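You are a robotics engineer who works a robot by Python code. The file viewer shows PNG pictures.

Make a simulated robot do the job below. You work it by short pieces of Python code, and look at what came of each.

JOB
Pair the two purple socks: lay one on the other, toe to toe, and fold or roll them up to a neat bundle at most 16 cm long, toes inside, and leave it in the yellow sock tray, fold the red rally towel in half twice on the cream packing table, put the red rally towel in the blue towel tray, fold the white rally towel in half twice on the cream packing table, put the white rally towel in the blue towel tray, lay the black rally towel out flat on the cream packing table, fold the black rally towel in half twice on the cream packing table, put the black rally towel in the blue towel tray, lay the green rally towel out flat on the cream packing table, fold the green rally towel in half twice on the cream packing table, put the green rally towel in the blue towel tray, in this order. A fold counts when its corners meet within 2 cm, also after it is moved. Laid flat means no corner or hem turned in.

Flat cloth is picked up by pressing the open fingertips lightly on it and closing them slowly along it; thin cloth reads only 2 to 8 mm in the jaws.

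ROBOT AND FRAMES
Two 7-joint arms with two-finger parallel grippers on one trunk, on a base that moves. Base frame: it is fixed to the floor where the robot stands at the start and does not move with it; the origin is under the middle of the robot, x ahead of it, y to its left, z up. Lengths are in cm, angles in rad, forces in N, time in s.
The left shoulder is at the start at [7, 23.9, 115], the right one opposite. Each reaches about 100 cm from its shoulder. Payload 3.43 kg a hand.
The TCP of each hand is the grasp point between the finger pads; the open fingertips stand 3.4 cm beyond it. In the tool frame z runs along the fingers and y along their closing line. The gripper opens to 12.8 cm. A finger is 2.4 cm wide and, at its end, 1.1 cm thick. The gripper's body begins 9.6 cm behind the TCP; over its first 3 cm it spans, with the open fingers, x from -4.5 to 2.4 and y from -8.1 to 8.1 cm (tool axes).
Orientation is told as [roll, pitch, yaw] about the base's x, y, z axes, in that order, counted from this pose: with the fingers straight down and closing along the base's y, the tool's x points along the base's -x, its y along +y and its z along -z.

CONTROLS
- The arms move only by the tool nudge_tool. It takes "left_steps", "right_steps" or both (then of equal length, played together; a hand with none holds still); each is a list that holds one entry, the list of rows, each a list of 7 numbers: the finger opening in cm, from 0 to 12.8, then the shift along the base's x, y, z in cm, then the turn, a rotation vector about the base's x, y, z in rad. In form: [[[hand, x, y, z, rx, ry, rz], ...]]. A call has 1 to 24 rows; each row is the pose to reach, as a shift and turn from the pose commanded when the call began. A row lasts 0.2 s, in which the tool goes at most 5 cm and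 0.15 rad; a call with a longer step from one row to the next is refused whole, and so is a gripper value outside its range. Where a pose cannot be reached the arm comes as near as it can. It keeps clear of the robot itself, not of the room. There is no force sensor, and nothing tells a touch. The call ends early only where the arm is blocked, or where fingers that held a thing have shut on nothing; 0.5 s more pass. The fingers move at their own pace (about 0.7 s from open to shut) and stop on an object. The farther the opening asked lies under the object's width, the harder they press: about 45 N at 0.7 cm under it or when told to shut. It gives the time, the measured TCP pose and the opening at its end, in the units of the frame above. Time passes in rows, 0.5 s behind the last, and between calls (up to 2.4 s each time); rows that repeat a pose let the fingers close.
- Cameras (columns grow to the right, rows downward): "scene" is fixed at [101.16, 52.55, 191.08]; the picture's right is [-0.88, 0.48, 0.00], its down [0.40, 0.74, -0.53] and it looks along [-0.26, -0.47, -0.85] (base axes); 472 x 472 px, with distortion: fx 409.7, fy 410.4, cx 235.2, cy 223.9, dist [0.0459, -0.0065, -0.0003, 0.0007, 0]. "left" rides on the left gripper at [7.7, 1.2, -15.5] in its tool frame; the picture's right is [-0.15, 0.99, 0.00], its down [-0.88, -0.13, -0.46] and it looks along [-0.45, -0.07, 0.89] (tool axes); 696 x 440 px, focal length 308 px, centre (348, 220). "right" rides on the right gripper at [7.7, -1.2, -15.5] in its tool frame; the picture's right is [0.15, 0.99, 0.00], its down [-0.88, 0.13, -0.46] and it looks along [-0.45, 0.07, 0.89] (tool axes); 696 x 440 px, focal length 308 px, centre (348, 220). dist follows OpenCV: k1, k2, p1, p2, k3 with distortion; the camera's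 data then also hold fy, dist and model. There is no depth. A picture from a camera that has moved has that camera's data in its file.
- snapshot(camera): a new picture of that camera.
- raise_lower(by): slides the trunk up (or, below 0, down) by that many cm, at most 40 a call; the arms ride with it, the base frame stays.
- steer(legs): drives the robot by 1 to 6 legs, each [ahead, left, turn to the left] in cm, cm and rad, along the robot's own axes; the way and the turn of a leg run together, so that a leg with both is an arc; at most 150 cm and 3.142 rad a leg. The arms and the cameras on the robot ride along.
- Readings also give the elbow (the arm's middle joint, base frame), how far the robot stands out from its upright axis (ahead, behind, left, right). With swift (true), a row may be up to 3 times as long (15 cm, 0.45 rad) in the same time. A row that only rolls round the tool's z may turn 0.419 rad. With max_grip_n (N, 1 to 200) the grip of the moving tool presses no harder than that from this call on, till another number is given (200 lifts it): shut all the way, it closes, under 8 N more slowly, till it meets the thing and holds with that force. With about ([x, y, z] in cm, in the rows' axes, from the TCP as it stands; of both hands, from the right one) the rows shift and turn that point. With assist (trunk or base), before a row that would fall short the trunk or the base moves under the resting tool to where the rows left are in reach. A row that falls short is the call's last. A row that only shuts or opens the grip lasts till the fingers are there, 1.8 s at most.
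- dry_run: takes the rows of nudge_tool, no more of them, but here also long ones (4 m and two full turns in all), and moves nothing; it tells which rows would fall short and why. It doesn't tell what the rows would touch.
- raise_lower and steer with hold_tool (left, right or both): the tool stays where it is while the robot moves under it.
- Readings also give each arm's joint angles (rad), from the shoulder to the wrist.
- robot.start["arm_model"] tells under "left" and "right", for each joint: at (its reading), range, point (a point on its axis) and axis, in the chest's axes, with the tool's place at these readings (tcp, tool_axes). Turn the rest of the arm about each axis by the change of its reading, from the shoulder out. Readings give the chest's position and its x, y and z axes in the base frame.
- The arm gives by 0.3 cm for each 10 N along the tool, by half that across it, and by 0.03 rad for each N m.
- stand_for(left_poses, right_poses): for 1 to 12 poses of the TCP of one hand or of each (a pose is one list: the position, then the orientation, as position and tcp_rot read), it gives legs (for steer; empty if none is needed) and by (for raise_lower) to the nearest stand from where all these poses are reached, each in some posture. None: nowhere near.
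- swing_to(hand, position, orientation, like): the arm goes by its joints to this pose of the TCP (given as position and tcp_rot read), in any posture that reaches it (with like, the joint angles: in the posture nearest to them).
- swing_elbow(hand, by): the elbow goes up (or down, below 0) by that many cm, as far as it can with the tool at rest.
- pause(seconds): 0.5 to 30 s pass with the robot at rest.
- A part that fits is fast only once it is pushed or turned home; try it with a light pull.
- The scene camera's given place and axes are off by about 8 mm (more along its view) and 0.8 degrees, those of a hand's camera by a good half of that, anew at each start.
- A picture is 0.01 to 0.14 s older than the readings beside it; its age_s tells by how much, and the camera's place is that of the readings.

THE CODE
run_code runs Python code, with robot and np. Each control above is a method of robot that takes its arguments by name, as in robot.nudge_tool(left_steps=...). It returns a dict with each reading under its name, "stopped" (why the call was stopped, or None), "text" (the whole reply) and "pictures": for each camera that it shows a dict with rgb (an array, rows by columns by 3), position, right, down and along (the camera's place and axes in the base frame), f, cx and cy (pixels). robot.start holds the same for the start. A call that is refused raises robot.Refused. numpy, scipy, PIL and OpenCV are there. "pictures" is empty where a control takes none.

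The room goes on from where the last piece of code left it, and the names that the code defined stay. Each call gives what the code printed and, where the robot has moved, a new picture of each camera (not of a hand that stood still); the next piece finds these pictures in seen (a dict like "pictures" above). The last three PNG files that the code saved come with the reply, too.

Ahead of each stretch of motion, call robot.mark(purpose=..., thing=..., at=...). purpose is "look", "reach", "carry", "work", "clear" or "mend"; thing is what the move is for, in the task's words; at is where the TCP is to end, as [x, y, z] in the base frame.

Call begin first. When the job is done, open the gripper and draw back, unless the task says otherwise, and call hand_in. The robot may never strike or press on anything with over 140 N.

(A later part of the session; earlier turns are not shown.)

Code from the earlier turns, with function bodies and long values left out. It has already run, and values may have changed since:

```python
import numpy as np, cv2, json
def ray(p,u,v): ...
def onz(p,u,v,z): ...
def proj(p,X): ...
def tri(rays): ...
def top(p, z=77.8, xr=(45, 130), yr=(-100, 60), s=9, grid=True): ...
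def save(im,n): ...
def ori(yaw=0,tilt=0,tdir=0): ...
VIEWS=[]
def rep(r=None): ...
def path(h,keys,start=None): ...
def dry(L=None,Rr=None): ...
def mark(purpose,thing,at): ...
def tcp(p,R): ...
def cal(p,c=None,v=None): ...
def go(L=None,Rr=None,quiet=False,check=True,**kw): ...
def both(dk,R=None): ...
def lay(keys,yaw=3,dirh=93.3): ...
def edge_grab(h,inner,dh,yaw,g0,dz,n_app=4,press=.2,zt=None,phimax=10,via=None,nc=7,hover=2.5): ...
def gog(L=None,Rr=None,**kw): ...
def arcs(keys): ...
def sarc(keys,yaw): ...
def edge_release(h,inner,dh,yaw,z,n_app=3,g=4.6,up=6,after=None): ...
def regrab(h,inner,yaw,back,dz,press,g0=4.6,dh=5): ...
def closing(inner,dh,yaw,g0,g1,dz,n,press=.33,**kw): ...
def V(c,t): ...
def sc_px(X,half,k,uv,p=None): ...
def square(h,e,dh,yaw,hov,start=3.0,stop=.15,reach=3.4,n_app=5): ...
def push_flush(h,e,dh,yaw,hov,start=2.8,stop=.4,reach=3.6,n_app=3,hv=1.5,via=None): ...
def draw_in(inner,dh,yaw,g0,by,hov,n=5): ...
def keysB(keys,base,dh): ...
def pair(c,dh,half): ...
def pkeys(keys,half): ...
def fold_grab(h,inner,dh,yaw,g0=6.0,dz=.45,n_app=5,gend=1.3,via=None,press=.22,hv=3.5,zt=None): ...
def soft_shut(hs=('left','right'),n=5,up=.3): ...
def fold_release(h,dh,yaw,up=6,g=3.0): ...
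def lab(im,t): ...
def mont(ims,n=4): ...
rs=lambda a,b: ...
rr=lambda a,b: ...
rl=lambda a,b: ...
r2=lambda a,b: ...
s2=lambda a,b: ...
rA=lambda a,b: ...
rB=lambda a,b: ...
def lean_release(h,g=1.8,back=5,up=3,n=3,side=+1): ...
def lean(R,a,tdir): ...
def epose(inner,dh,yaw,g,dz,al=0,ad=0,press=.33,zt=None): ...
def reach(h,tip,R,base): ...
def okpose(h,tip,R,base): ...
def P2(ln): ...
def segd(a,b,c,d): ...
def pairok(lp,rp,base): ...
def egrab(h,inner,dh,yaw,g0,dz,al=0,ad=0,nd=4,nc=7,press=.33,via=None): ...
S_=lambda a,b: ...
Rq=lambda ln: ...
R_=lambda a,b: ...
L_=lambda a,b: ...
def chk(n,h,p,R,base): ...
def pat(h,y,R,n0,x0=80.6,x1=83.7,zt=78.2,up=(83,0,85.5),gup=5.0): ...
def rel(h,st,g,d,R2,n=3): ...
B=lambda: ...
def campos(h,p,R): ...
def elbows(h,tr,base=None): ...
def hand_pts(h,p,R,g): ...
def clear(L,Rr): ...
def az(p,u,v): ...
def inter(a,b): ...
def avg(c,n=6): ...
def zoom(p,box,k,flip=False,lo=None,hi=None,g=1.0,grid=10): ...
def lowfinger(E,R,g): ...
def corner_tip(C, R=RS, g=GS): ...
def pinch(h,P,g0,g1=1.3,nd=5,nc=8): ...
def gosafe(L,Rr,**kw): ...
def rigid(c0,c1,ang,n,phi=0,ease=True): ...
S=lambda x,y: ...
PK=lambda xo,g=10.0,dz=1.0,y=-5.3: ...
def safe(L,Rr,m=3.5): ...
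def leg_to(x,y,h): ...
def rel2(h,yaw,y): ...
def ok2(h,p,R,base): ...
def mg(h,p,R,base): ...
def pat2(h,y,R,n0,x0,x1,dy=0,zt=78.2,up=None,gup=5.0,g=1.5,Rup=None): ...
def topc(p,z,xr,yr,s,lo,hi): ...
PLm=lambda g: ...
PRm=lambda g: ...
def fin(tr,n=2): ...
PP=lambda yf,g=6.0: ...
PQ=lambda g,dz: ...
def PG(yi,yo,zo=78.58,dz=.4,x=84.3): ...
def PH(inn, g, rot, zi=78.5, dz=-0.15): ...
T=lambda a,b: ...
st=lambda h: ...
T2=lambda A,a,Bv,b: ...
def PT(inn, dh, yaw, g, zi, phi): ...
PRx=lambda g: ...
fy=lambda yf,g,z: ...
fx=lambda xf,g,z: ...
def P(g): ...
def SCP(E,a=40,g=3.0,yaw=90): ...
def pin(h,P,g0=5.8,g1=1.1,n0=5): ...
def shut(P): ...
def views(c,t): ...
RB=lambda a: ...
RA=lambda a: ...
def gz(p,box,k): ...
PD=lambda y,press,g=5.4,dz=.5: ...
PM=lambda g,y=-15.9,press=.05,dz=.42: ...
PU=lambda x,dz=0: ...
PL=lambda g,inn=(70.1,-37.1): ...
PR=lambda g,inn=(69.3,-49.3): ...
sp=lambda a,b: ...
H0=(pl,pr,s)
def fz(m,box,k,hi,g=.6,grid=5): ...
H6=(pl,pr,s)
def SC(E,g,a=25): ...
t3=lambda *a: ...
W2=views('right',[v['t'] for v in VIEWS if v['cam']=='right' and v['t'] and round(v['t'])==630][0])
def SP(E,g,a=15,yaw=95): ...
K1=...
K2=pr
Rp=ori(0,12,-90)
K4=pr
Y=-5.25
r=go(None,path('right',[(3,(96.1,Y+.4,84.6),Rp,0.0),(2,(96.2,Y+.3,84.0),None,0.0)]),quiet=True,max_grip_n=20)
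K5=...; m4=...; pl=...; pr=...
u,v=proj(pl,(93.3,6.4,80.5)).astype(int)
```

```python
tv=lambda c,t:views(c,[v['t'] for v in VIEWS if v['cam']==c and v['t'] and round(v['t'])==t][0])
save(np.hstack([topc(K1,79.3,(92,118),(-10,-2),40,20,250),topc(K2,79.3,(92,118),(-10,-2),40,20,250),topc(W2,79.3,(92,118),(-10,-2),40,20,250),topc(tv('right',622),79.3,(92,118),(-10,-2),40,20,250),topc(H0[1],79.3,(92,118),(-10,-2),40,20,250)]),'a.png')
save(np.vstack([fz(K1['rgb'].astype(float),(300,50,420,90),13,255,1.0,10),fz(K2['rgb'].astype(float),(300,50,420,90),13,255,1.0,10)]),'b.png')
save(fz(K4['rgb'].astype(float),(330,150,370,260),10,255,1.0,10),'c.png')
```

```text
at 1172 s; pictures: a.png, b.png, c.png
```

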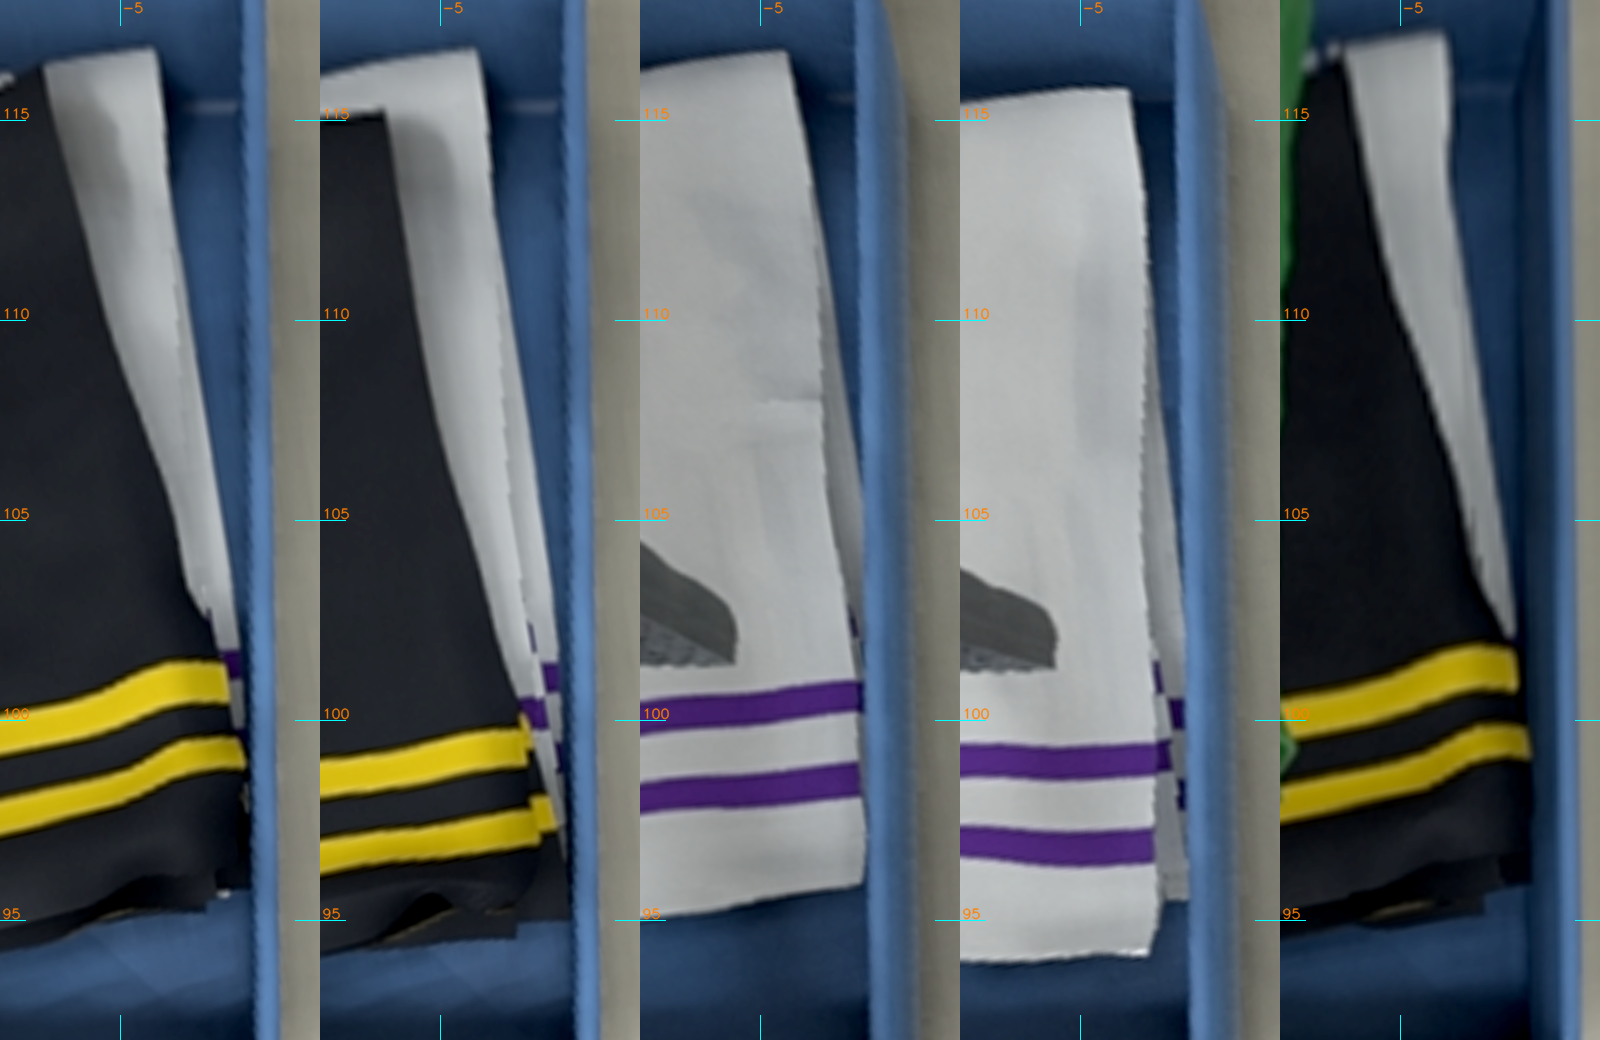

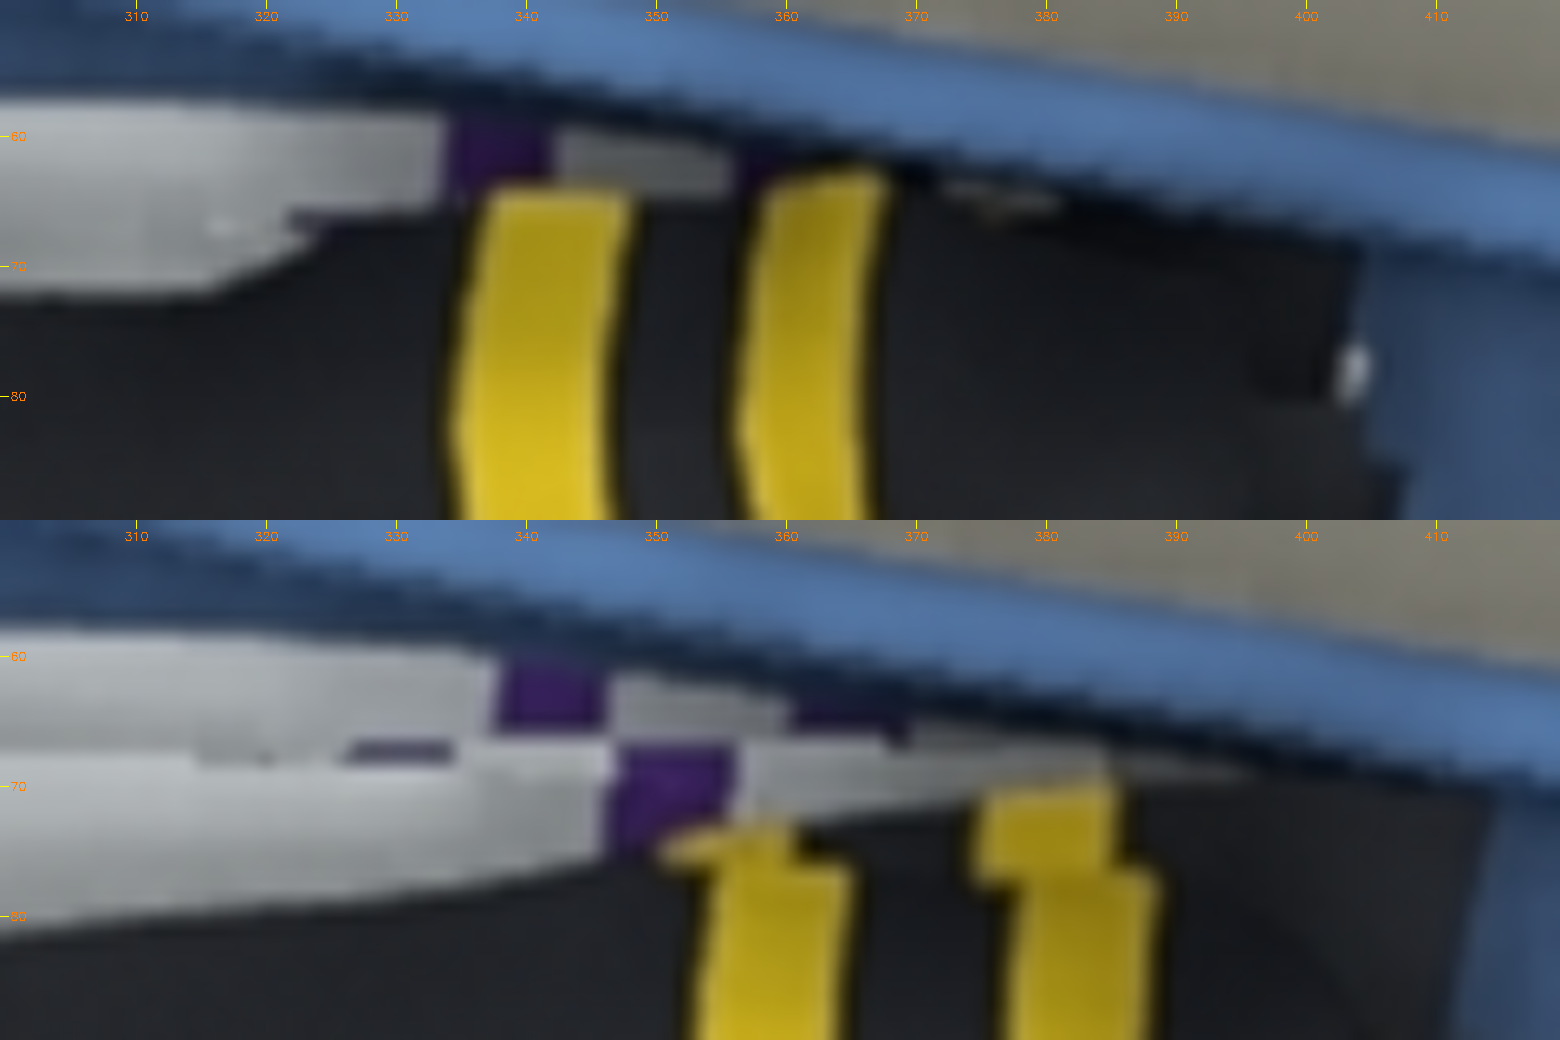

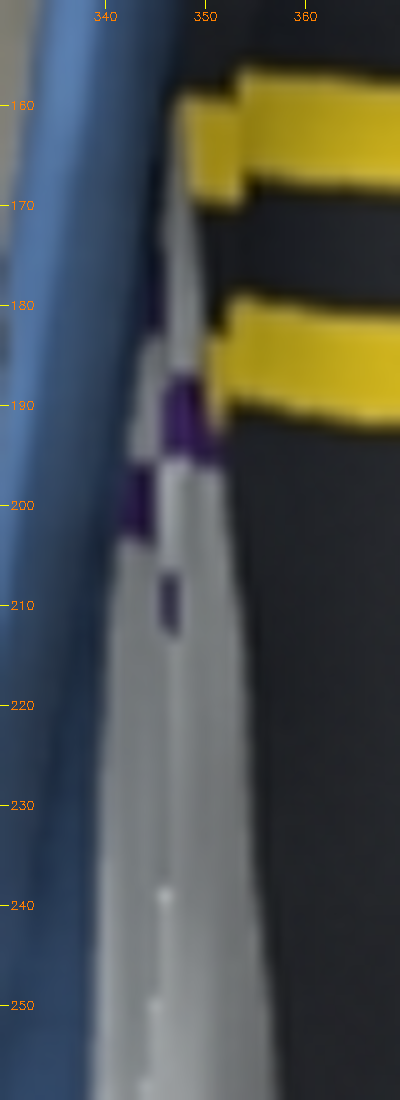

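```python
ims=[]
for t_ in (588,594,600,605,610,613,617,622,627,630):
    im=topc(tv('right',t_),79.3,(91,105),(-10,-3),45,20,250);cv2.putText(im,str(t_),(100,40),0,.9,(255,0,0),2);ims.append(im)
save(np.vstack([np.hstack(ims[:5]),np.hstack(ims[5:])]),'a.png')
```

```text
at 1172 s; pictures: a.png
```

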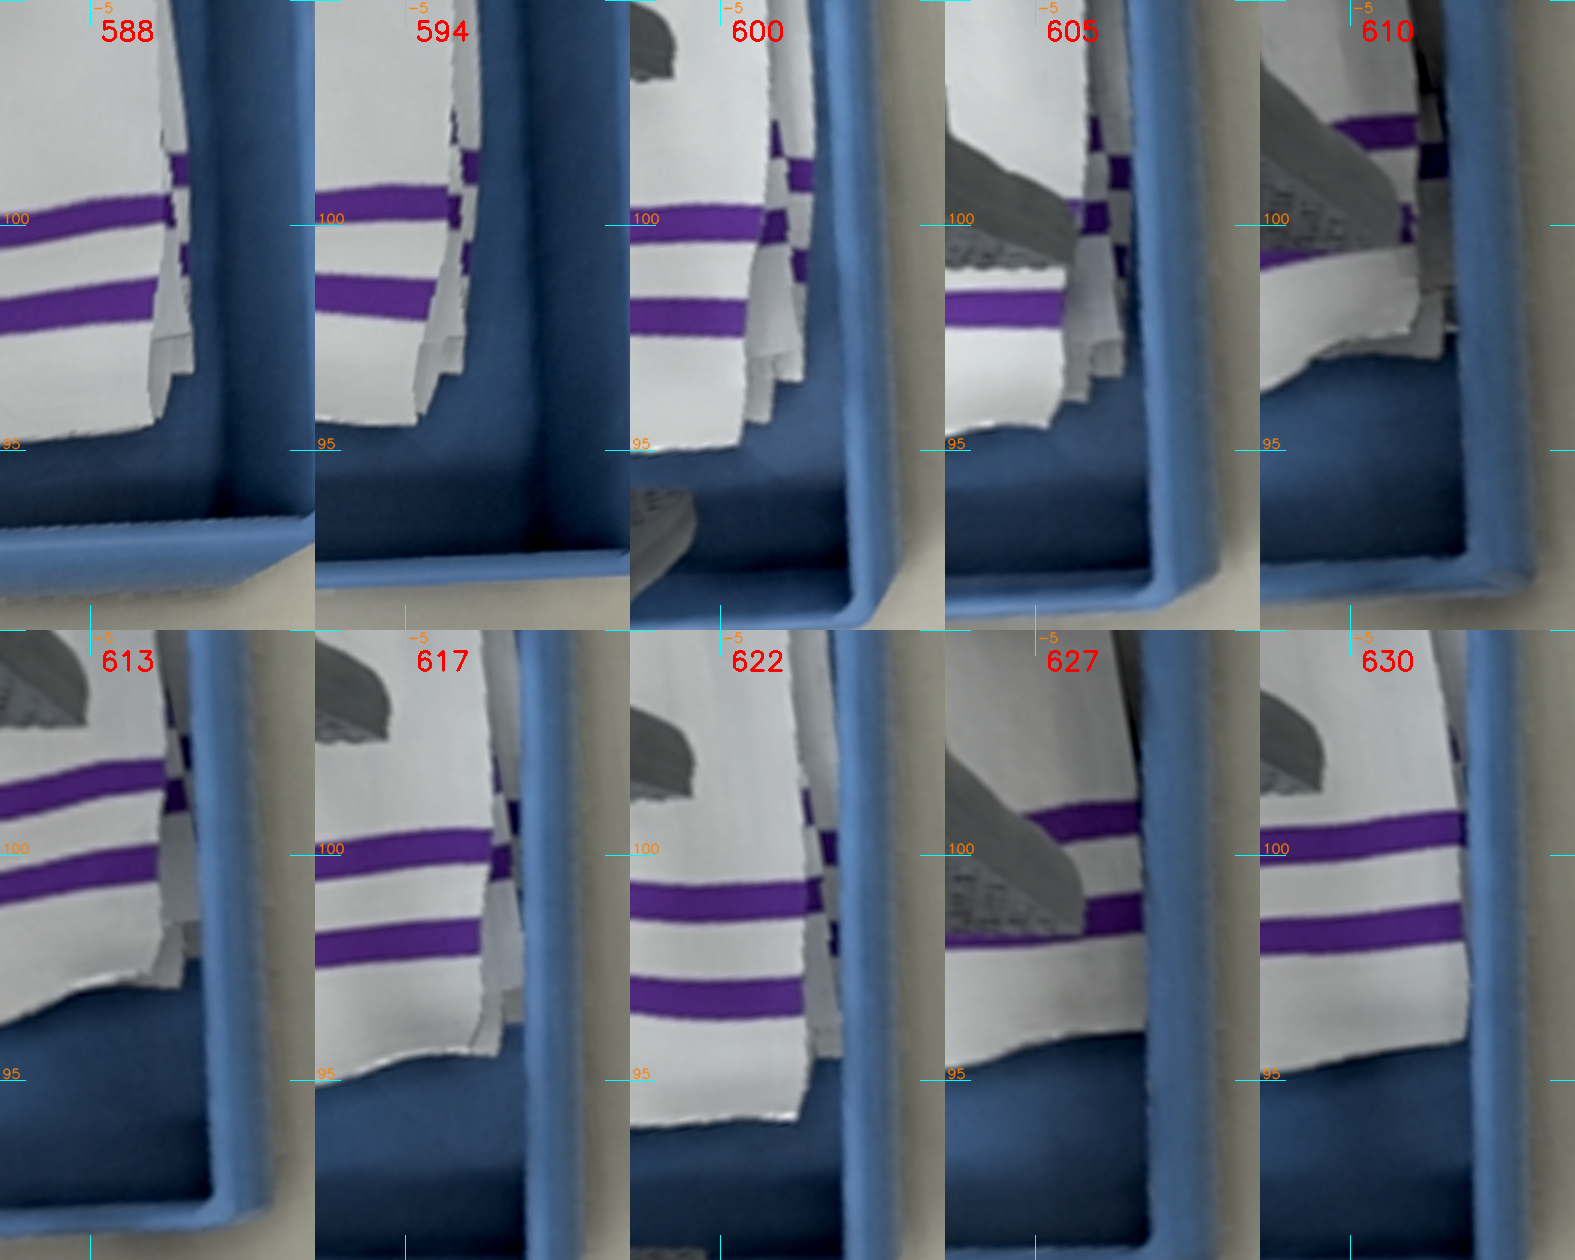

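```python
V600,V605,V617=tv('right',600),tv('right',605),tv('right',617)
ims=[]
for V in (V600,V605,V617):
    im=topc(V,79.0,(94.5,103.5),(-8.2,-4.8),110,20,230)
    for x in np.arange(95,103.5,.5):
        r=int(round((103.5-x)*110));cv2.line(im,(im.shape[1]-14,r),(im.shape[1],r),(255,0,0),1);cv2.putText(im,str(x),(im.shape[1]-58,r+4),0,.4,(255,0,0),1)
    ims.append(im)
im=topc(K1,79.0,(94.5,103.5),(-9,-5.6),110,10,200)
for x in np.arange(95,103.5,.5):
    r=int(round((103.5-x)*110));cv2.line(im,(im.shape[1]-14,r),(im.shape[1],r),(255,0,0),1);cv2.putText(im,str(x),(im.shape[1]-58,r+4),0,.4,(255,0,0),1)
save(np.hstack(ims+[im]),'a.png')
for z in (78.8,79.1): print(z,'Y second inner',onz(K1,321.5,66.5,z).round(2),'tip',onz(K1,405.2,76.3,z).round(2))
print('L4 tip',T2(K1,(405.2,76.3),H6[1],(174.5,107.5)))
```

```text
78.8 Y second inner [103.06  -7.18  78.8 ] tip [95.68 -7.74 78.8 ]
79.1 Y second inner [102.91  -7.19  79.1 ] tip [95.61 -7.74 79.1 ]
L4 tip (array([95.64, -7.7 , 79.14]), 0.06)
at 1172 s; pictures: a.png
```

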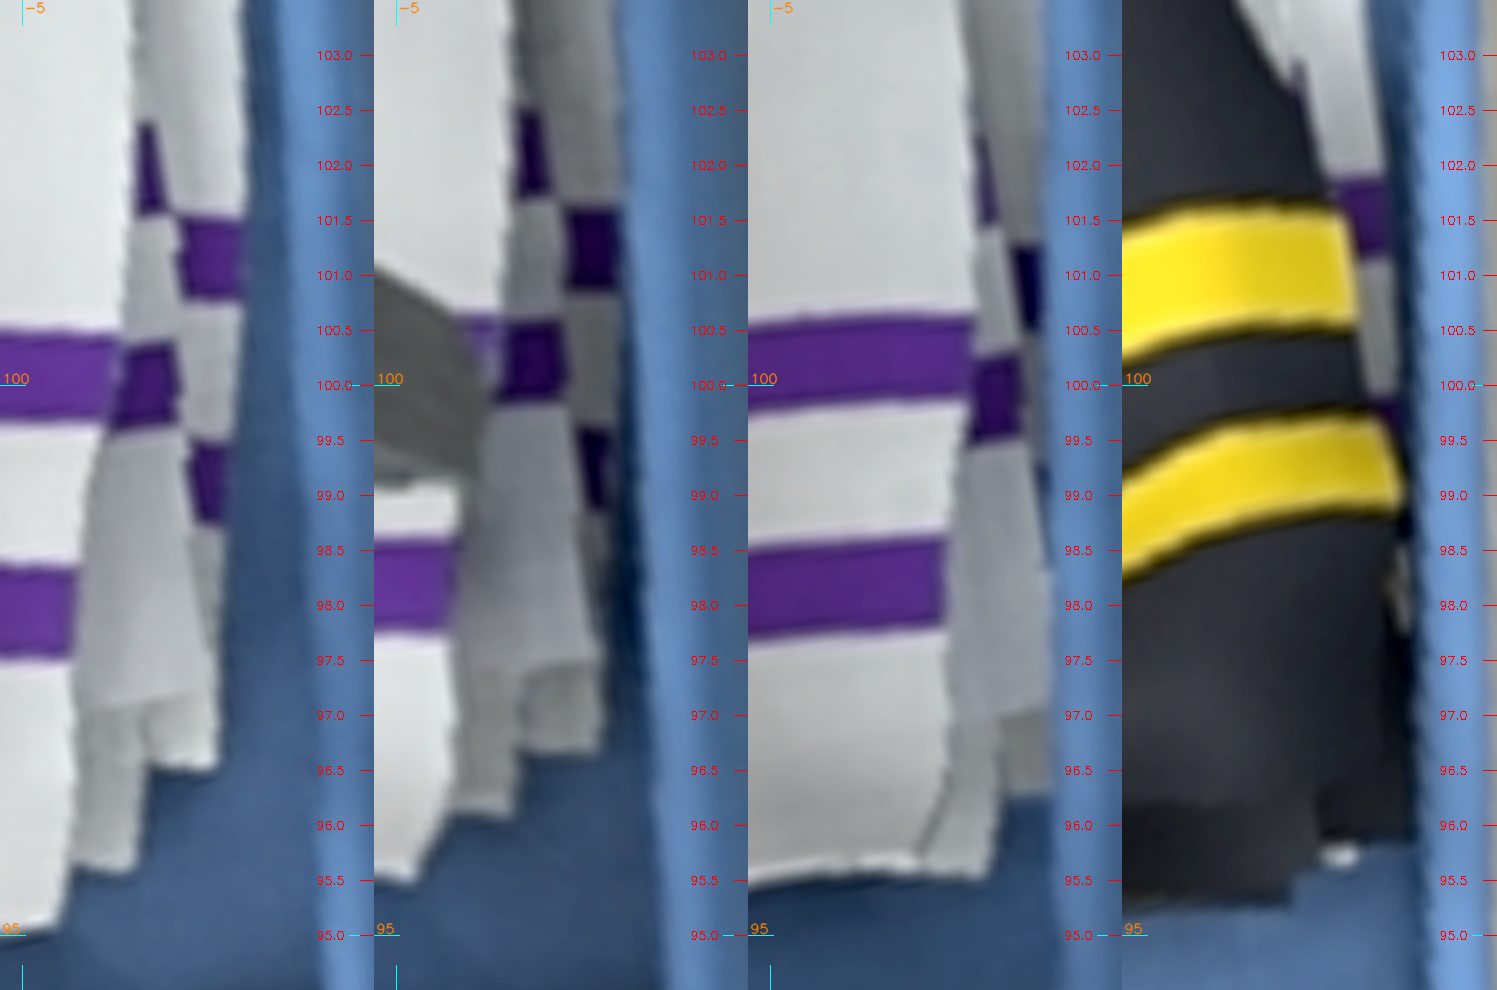

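```python
a=avg('left',4);b=avg('right',4);c=avg('scene',4)
save(cv2.resize(a['rgb'],None,fx=1.6,fy=1.6,interpolation=cv2.INTER_CUBIC),'a.png')
save(cv2.resize(b['rgb'],None,fx=1.6,fy=1.6,interpolation=cv2.INTER_CUBIC),'b.png')
save(cv2.resize(c['rgb'],None,fx=2,fy=2,interpolation=cv2.INTER_CUBIC),'c.png')
rep()
```

```text
t 1172.0 stopped None base [34.02, 0.58, -0.002] chest z 114.59
  left tip [99.99 24.19 98.95] err [-0.    0.2  -0.05] [-0.002  0.003 -0.001] grip 7.95 q [ 1.77  0.58 -1.61  1.34  1.84 -1.8  -2.35] elb [78.0, 45.2, 121.9]
  right tip [94.52 -1.42 86.12] err [ 0.02  0.09 -0.08] [-0.003  0.    -0.   ] grip 8.01 q [ 1.67  0.26 -1.74  1.61  1.64 -1.49  1.34] elb [82.9, -31.1, 118.1]
at 1172 s; pictures: a.png, b.png, c.png
```

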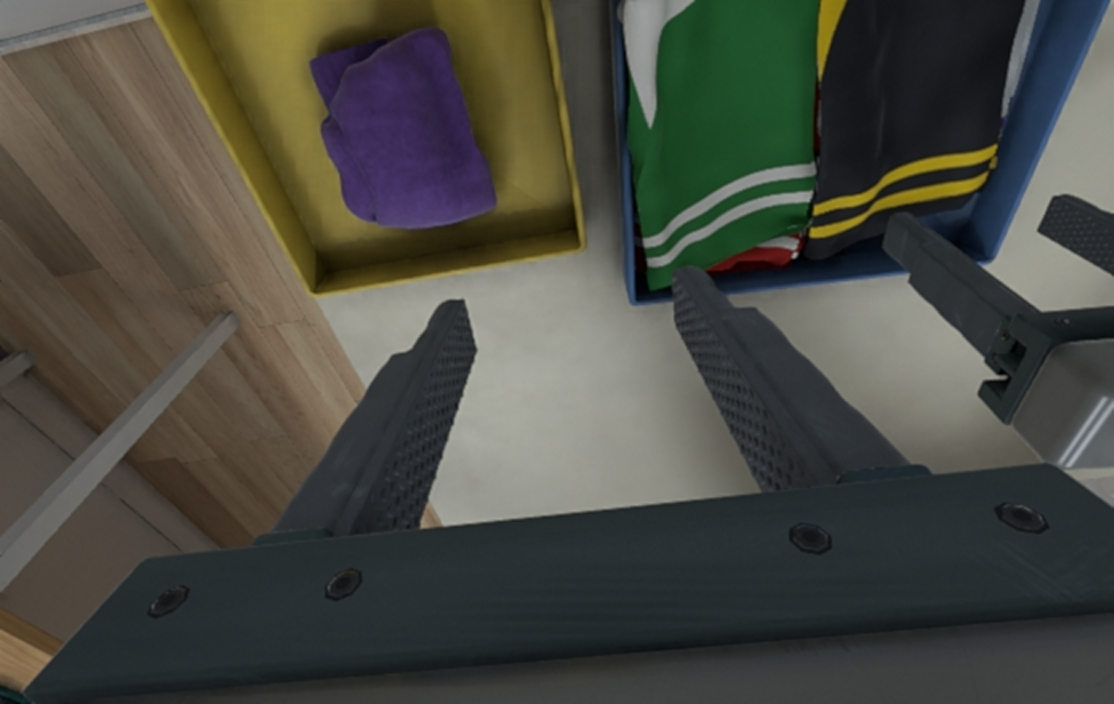

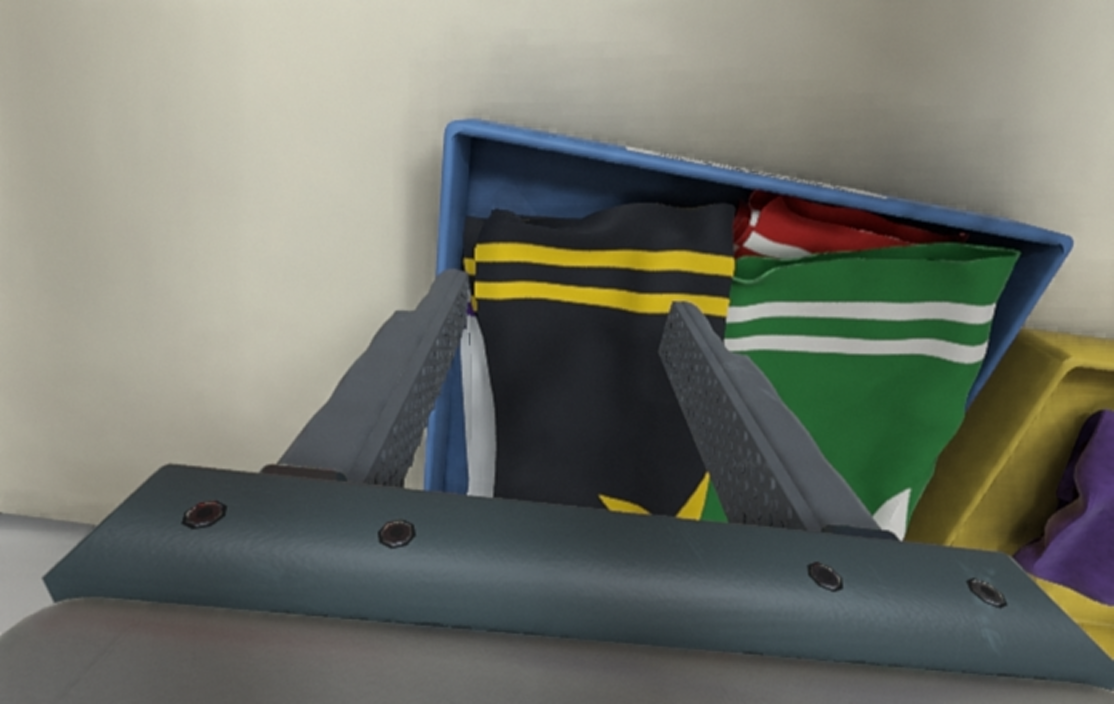

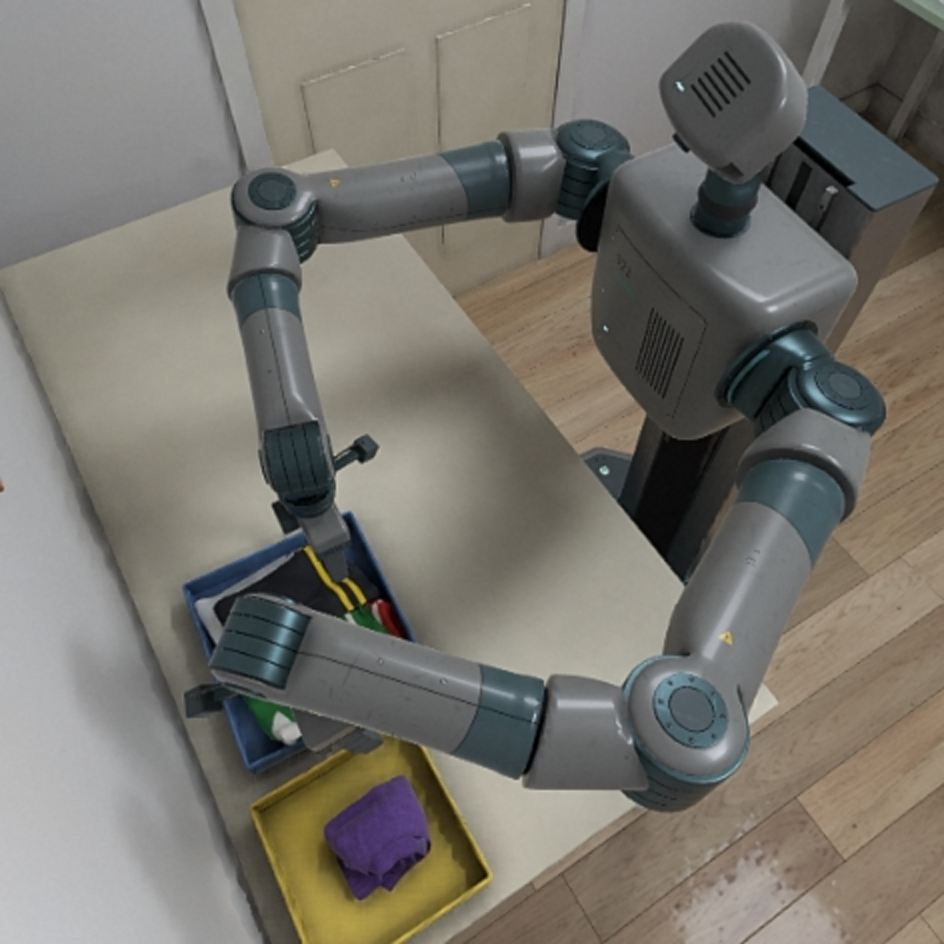

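```python
save(cv2.resize(K1['rgb'],None,fx=1.6,fy=1.6,interpolation=cv2.INTER_CUBIC),'a.png')
def ortho(p,z,xr,yr,s,hi=200,g=.6):
    im=top(p,z,xr=xr,yr=yr,s=s,grid=False).astype(float)
    im=np.ascontiguousarray((255*np.clip(im/hi,0,1)**g).astype(np.uint8))
    for x in range(int(np.ceil(xr[0])),int(xr[1])+1):
        r=int(round((xr[1]-x)*s));cv2.line(im,(0,r),(12,r),(0,255,255),1);cv2.putText(im,str(x),(14,r+4),0,.4,(255,128,0),1,cv2.LINE_AA)
    for y in range(int(np.ceil(yr[0])),int(yr[1])+1):
        c=int(round((yr[1]-y)*s));cv2.line(im,(c,0),(c,10),(0,255,255),1);cv2.putText(im,str(y),(c-8,22),0,.35,(255,128,0),1,cv2.LINE_AA)
    return im
im=np.hstack([ortho(K1,79.1,(90,117),(-11,-1),36),ortho(K2,79.1,(90,117),(-11,-1),36),ortho(K5,79.1,(88,115),(-10,0),36)])
save(im,'b.png')
```

```text
at 1172 s; pictures: a.png, b.png
```

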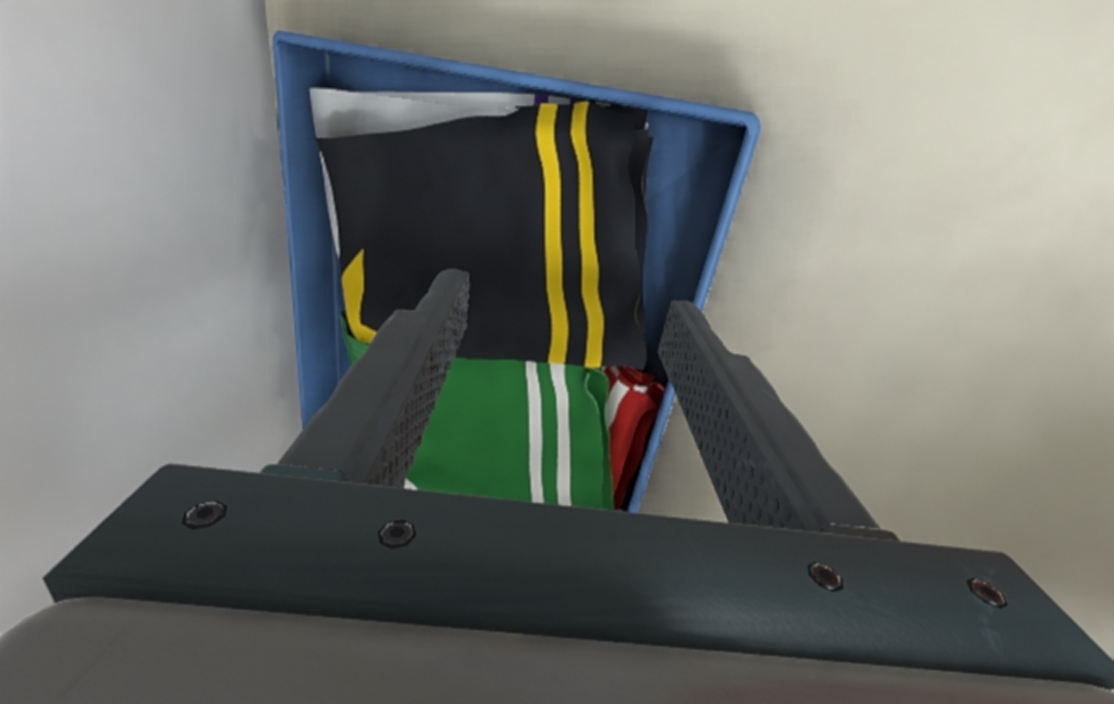

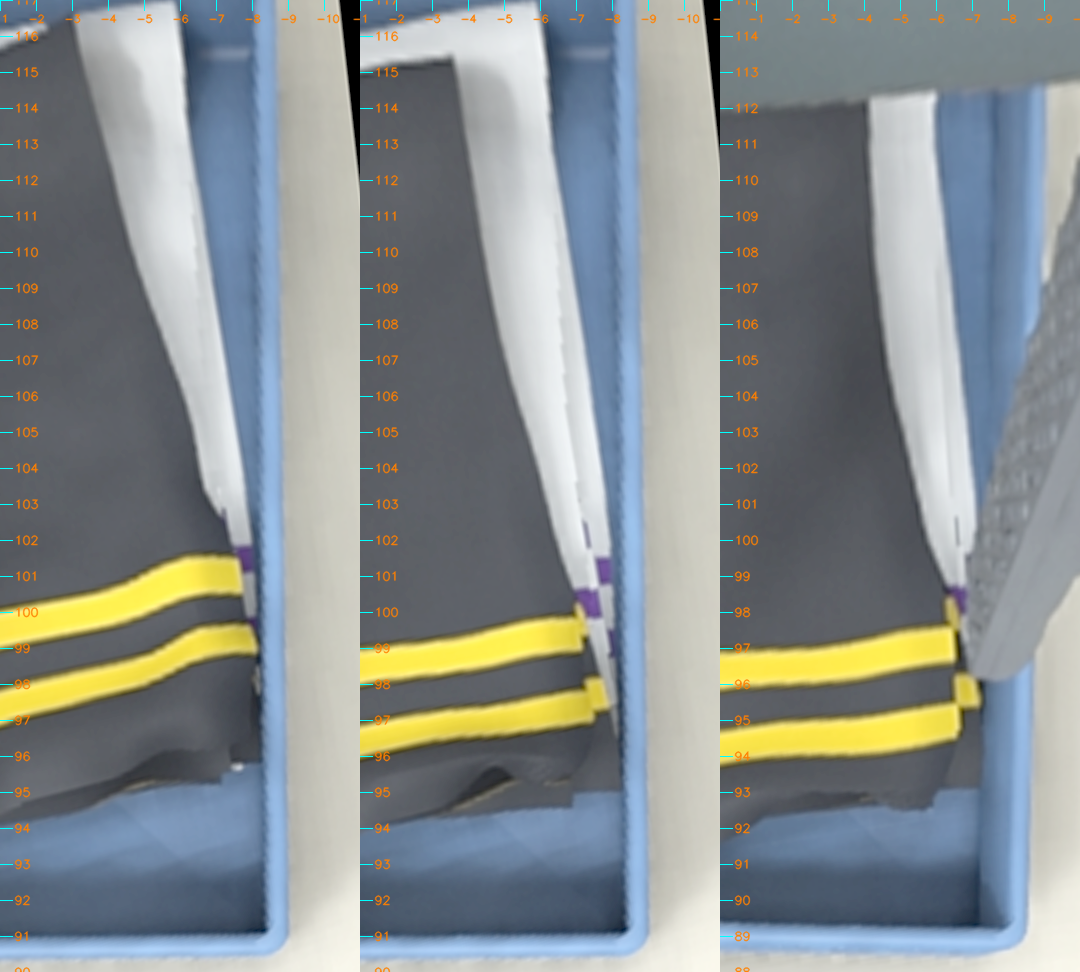

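```python
R1=ori(0,33,90)
Rr=path('right',[(5,(101,-3.5,88),ori(0,14,90),8.5),(5,(108.5,-6.3,87.5),R1,9)])
d=dry(None,Rr)
p,R,g=Rr[-1]
for s in (-1,1): print(p+s*R[:,1]*(g/2+1.1))
print(tcp(p,R)+R@np.array([7.7,-1.2,-15.5]))
print(mg('right',p,R,(34.02,0.58,-0.002)) if False else '')
```

```text
dry 10 {'right': (np.float64(1.82), 0.066)} every row is in reach
[108.5        -10.99655518  84.4500214 ]
[108.5         -1.60344482  90.5499786 ]
[100.8        -17.60008244 102.69730689]
at 1172 s; pictures: scene
```

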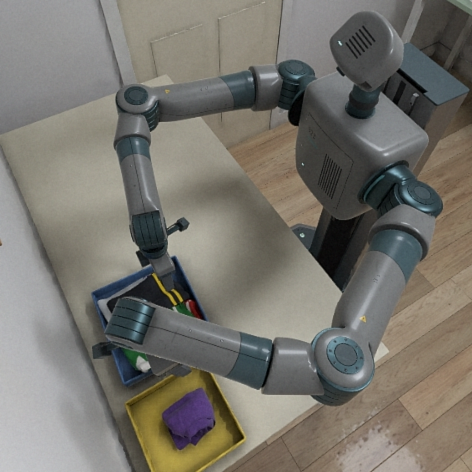

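```python
mark('mend','white rally towel',tcp(*Rr[-1][:2]))
go(None,Rr)
M1=avg('right',8)
print(M1['cam'],np.round(M1['position'],2))
save(cv2.resize(M1['rgb'],None,fx=1.6,fy=1.6,interpolation=cv2.INTER_CUBIC),'a.png')
print(proj(M1,[[110,-5,80],[100,-6.5,79],[113.5,-5,80.7],[93.4,-6.5,79]]))
```

```text
t 1175.1 stopped None base [34.02, 0.58, -0.002] chest z 114.23
  left tip [99.99 24.13 98.96] err [-0.    0.14 -0.04] [-0.002  0.003 -0.001] grip 7.95 q [ 1.77  0.57 -1.61  1.34  1.84 -1.8  -2.35] elb [77.9, 45.2, 121.7]
  right tip [108.51  -6.24  87.45] err [ 0.02  0.07 -0.04] [-0.004  0.002  0.002] grip 8.91 q [ 1.45  0.48 -1.44  1.18  1.9  -1.24  0.62] elb [80.1, -40.0, 110.0]
right [100.83 -17.48 102.81]
[[311.52354485 175.20896335]
 [299.99110157  42.04687944]
 [311.33786635 214.11549504]
 [308.14002171 -76.59790502]]
at 1175 s; pictures: scene, right, a.png
```

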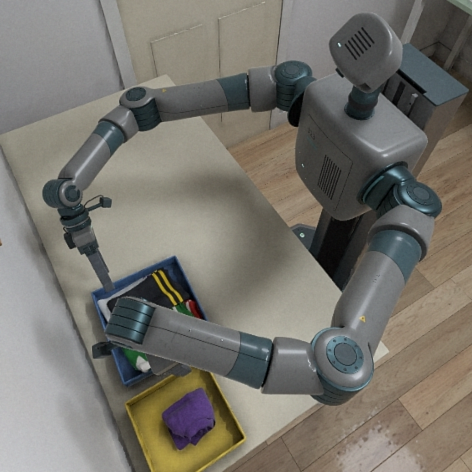

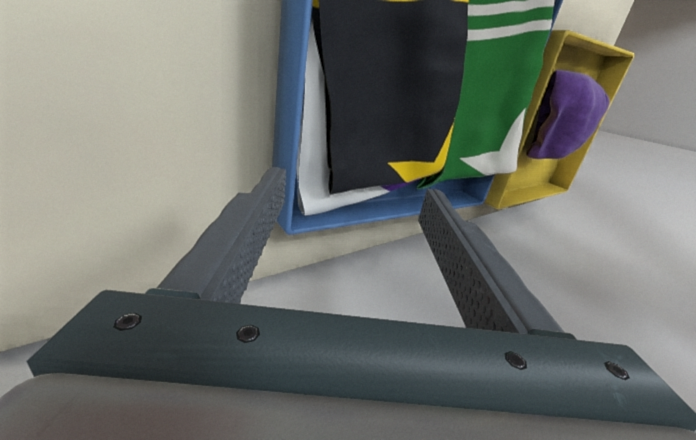

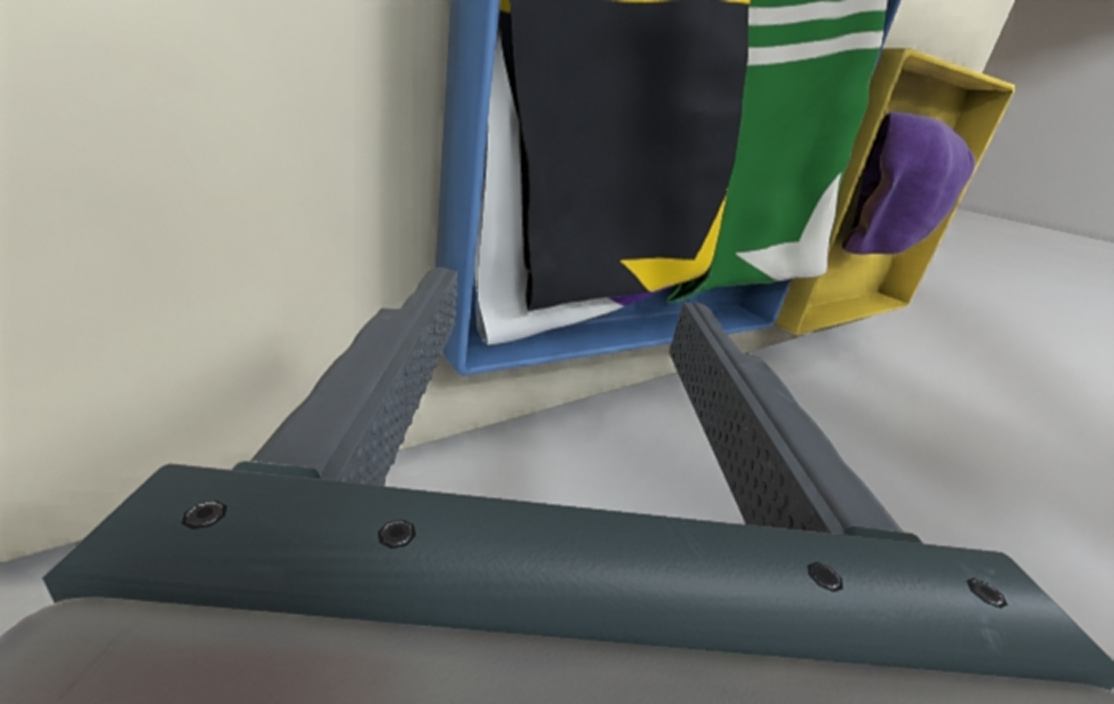

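```python
M1=avg('right',24)
a=zoom(M1,(285,130,345,225),10,lo=40,hi=190)
b=zoom(M1,(285,10,345,105),10,lo=40,hi=190)
save(np.hstack([a,b]),'a.png')
```

```text
at 1175 s; pictures: a.png
```

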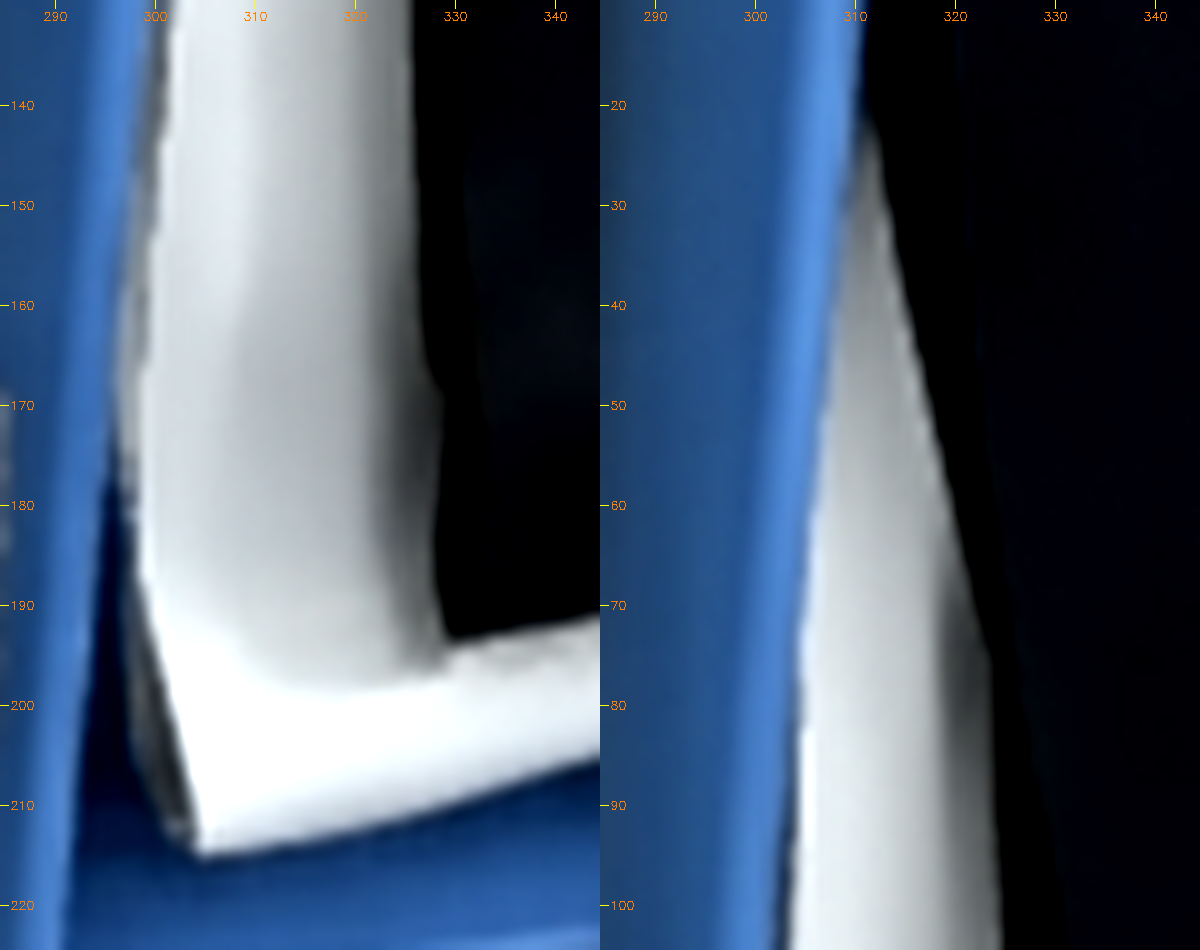

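```python
print(proj(K5,[[110,-5,80],[100,-6.5,79],[113.5,-5,80.7]]))
a=zoom(K5,(275,180,325,320),7,lo=100,hi=200)
print(proj(K2,[[112,-5,80],[102,-6.5,79],[115.5,-5,80.7]]))
b=zoom(K2,(185,45,345,95),7,lo=90,hi=190)
save(a,'a.png');save(b,'b.png')
```

```text
[[299.8862101  299.30630822]
 [294.20495684 208.77751974]
 [296.19103718 328.05950956]]
[[228.80380879  73.94023593]
 [331.05329241  77.8512322 ]
 [193.78810373  66.5255028 ]]
at 1175 s; pictures: a.png, b.png
```

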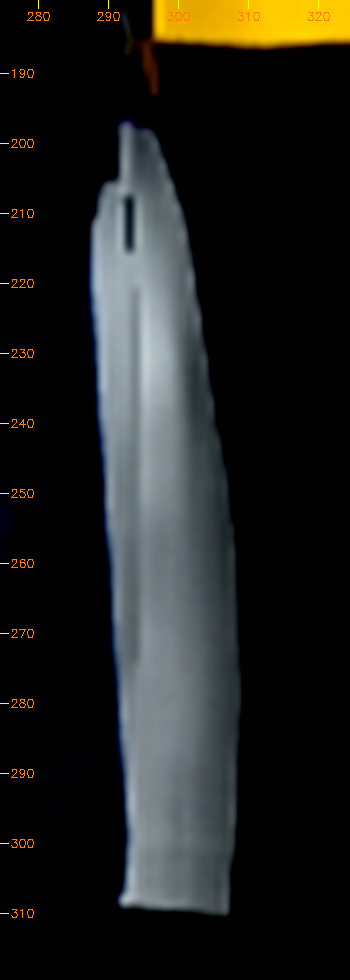

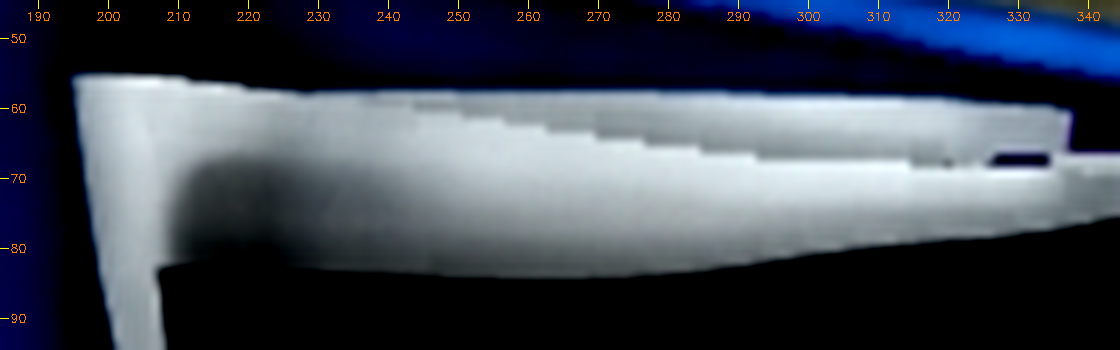

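```python
def curve_tri(A,ptsA,B,ptsB):
    ptsB=np.array(ptsB,float);t=np.linspace(0,len(ptsB)-1,400)
    BB=np.stack([np.interp(t,np.arange(len(ptsB)),ptsB[:,i]) for i in (0,1)],1)
    out=[]
    for a in ptsA:
        ra=ray(A,*a);best=min((tri([ra,ray(B,*b)]) for b in BB),key=lambda r:r[1][0])
        out.append((a,best[0].round(2),best[1][0]))
    return out
e4M=[(306.7,50),(304.8,75),(304,100),(302.3,130),(301,145),(299.8,160),(298.7,172),(298.5,185)]
e4K=[(293.5,208),(294,225),(294.2,250),(294.2,272),(293.5,290),(293,300),(292.2,308)]
for o in curve_tri(M1,e4M,K5,e4K): print('L4',o)
ebM=[(315.5,40),(320,60),(323.5,80),(324.5,100),(326,140),(327,160),(328,180)]
ebK=[(297.5,199),(301,210),(304,230),(307,250),(308.5,275),(308,295),(307,308)]
for o in curve_tri(M1,ebM,K5,ebK): print('blk',o)
# rim inner edge
for v,u in ((20,310.5),(100,302.5),(170,295.5),(220,290.5)): print('rim',onz(M1,u,v,82.3).round(2))
print('nose',[onz(M1,304.5,214.5,z).round(2) for z in (80,80.5,81,81.5)])
print('noseK2',[onz(K2,195.5,55.5,z).round(2) for z in (80,80.5,81,81.5)])
print('far rim',[onz(M1,u,v,82.3).round(2) for u,v in ((291,231),(340,226),(400,217))])
```

```text
L4 ((306.7, 50), array([100.45,  -6.32,  79.84]), 0.0)
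L4 ((304.8, 75), array([102.1 ,  -6.23,  79.64]), 0.01)
L4 ((304, 100), array([103.88,  -6.11,  79.61]), 0.0)
L4 ((302.3, 130), array([106.22,  -5.98,  79.46]), 0.01)
L4 ((301, 145), array([107.49,  -5.94,  79.36]), 0.0)
L4 ((299.8, 160), array([108.82,  -5.9 ,  79.31]), 0.0)
L4 ((298.7, 172), array([109.93,  -5.88,  79.23]), 0.0)
L4 ((298.5, 185), array([111.13,  -5.85,  79.32]), 0.0)
blk ((315.5, 40), array([99.71, -5.68, 79.82]), 0.0)
blk ((320, 60), array([100.94,  -5.33,  80.13]), 0.01)
blk ((323.5, 80), array([102.24,  -4.99,  80.35]), 0.0)
blk ((324.5, 100), array([103.66,  -4.7 ,  80.33]), 0.0)
blk ((326, 140), array([106.75,  -4.27,  80.53]), 0.0)
blk ((327, 160), array([108.38,  -4.11,  80.81]), 0.0)
blk ((328, 180), array([110.04,  -4.  ,  81.12]), 0.06)
rim [98.82 -7.42 82.3 ]
rim [103.54  -7.54  82.3 ]
rim [108.58  -7.67  82.3 ]
rim [112.86  -7.78  82.3 ]
nose [array([113.84,  -5.32,  80.  ]), array([113.56,  -5.59,  80.5 ]), array([113.27,  -5.85,  81.  ]), array([112.99,  -6.12,  81.5 ])]
noseK2 [array([115.95,  -5.93,  80.  ]), array([115.44,  -5.97,  80.5 ]), array([114.93,  -6.  ,  81.  ]), array([114.42,  -6.04,  81.5 ])]
far rim [array([113.93,  -7.66,  82.3 ]), array([114.27,  -2.76,  82.3 ]), array([114.43,   4.82,  82.3 ])]
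at 1175 s; pictures: none, as the robot has not moved
```

```python
def sheet(cam,t0,t1,w=200,cols=7,maxn=42):
    ts=sorted({round(v['t'],1) for v in VIEWS if v['cam']==cam and v['t'] and t0<=v['t']<=t1})
    if len(ts)>maxn: ts=[ts[int(i)] for i in np.linspace(0,len(ts)-1,maxn)]
    ims=[]
    for t in ts:
        im=[v for v in VIEWS if v['cam']==cam and v['t'] and abs(v['t']-t)<.06][-1]['rgb']
        im=cv2.resize(im,(w,int(w*im.shape[0]/im.shape[1])),interpolation=cv2.INTER_AREA).copy()
        cv2.putText(im,str(t),(3,14),0,.5,(255,60,0),2);ims.append(im)
    while len(ims)%cols: ims.append(np.zeros_like(ims[0]))
    return np.vstack([np.hstack(ims[i:i+cols]) for i in range(0,len(ims),cols)])
save(sheet('right',250,480,w=220,cols=6,maxn=54),'a.png')
save(sheet('left',250,480,w=220,cols=6,maxn=54),'b.png')
```

```text
at 1175 s; pictures: a.png, b.png
```

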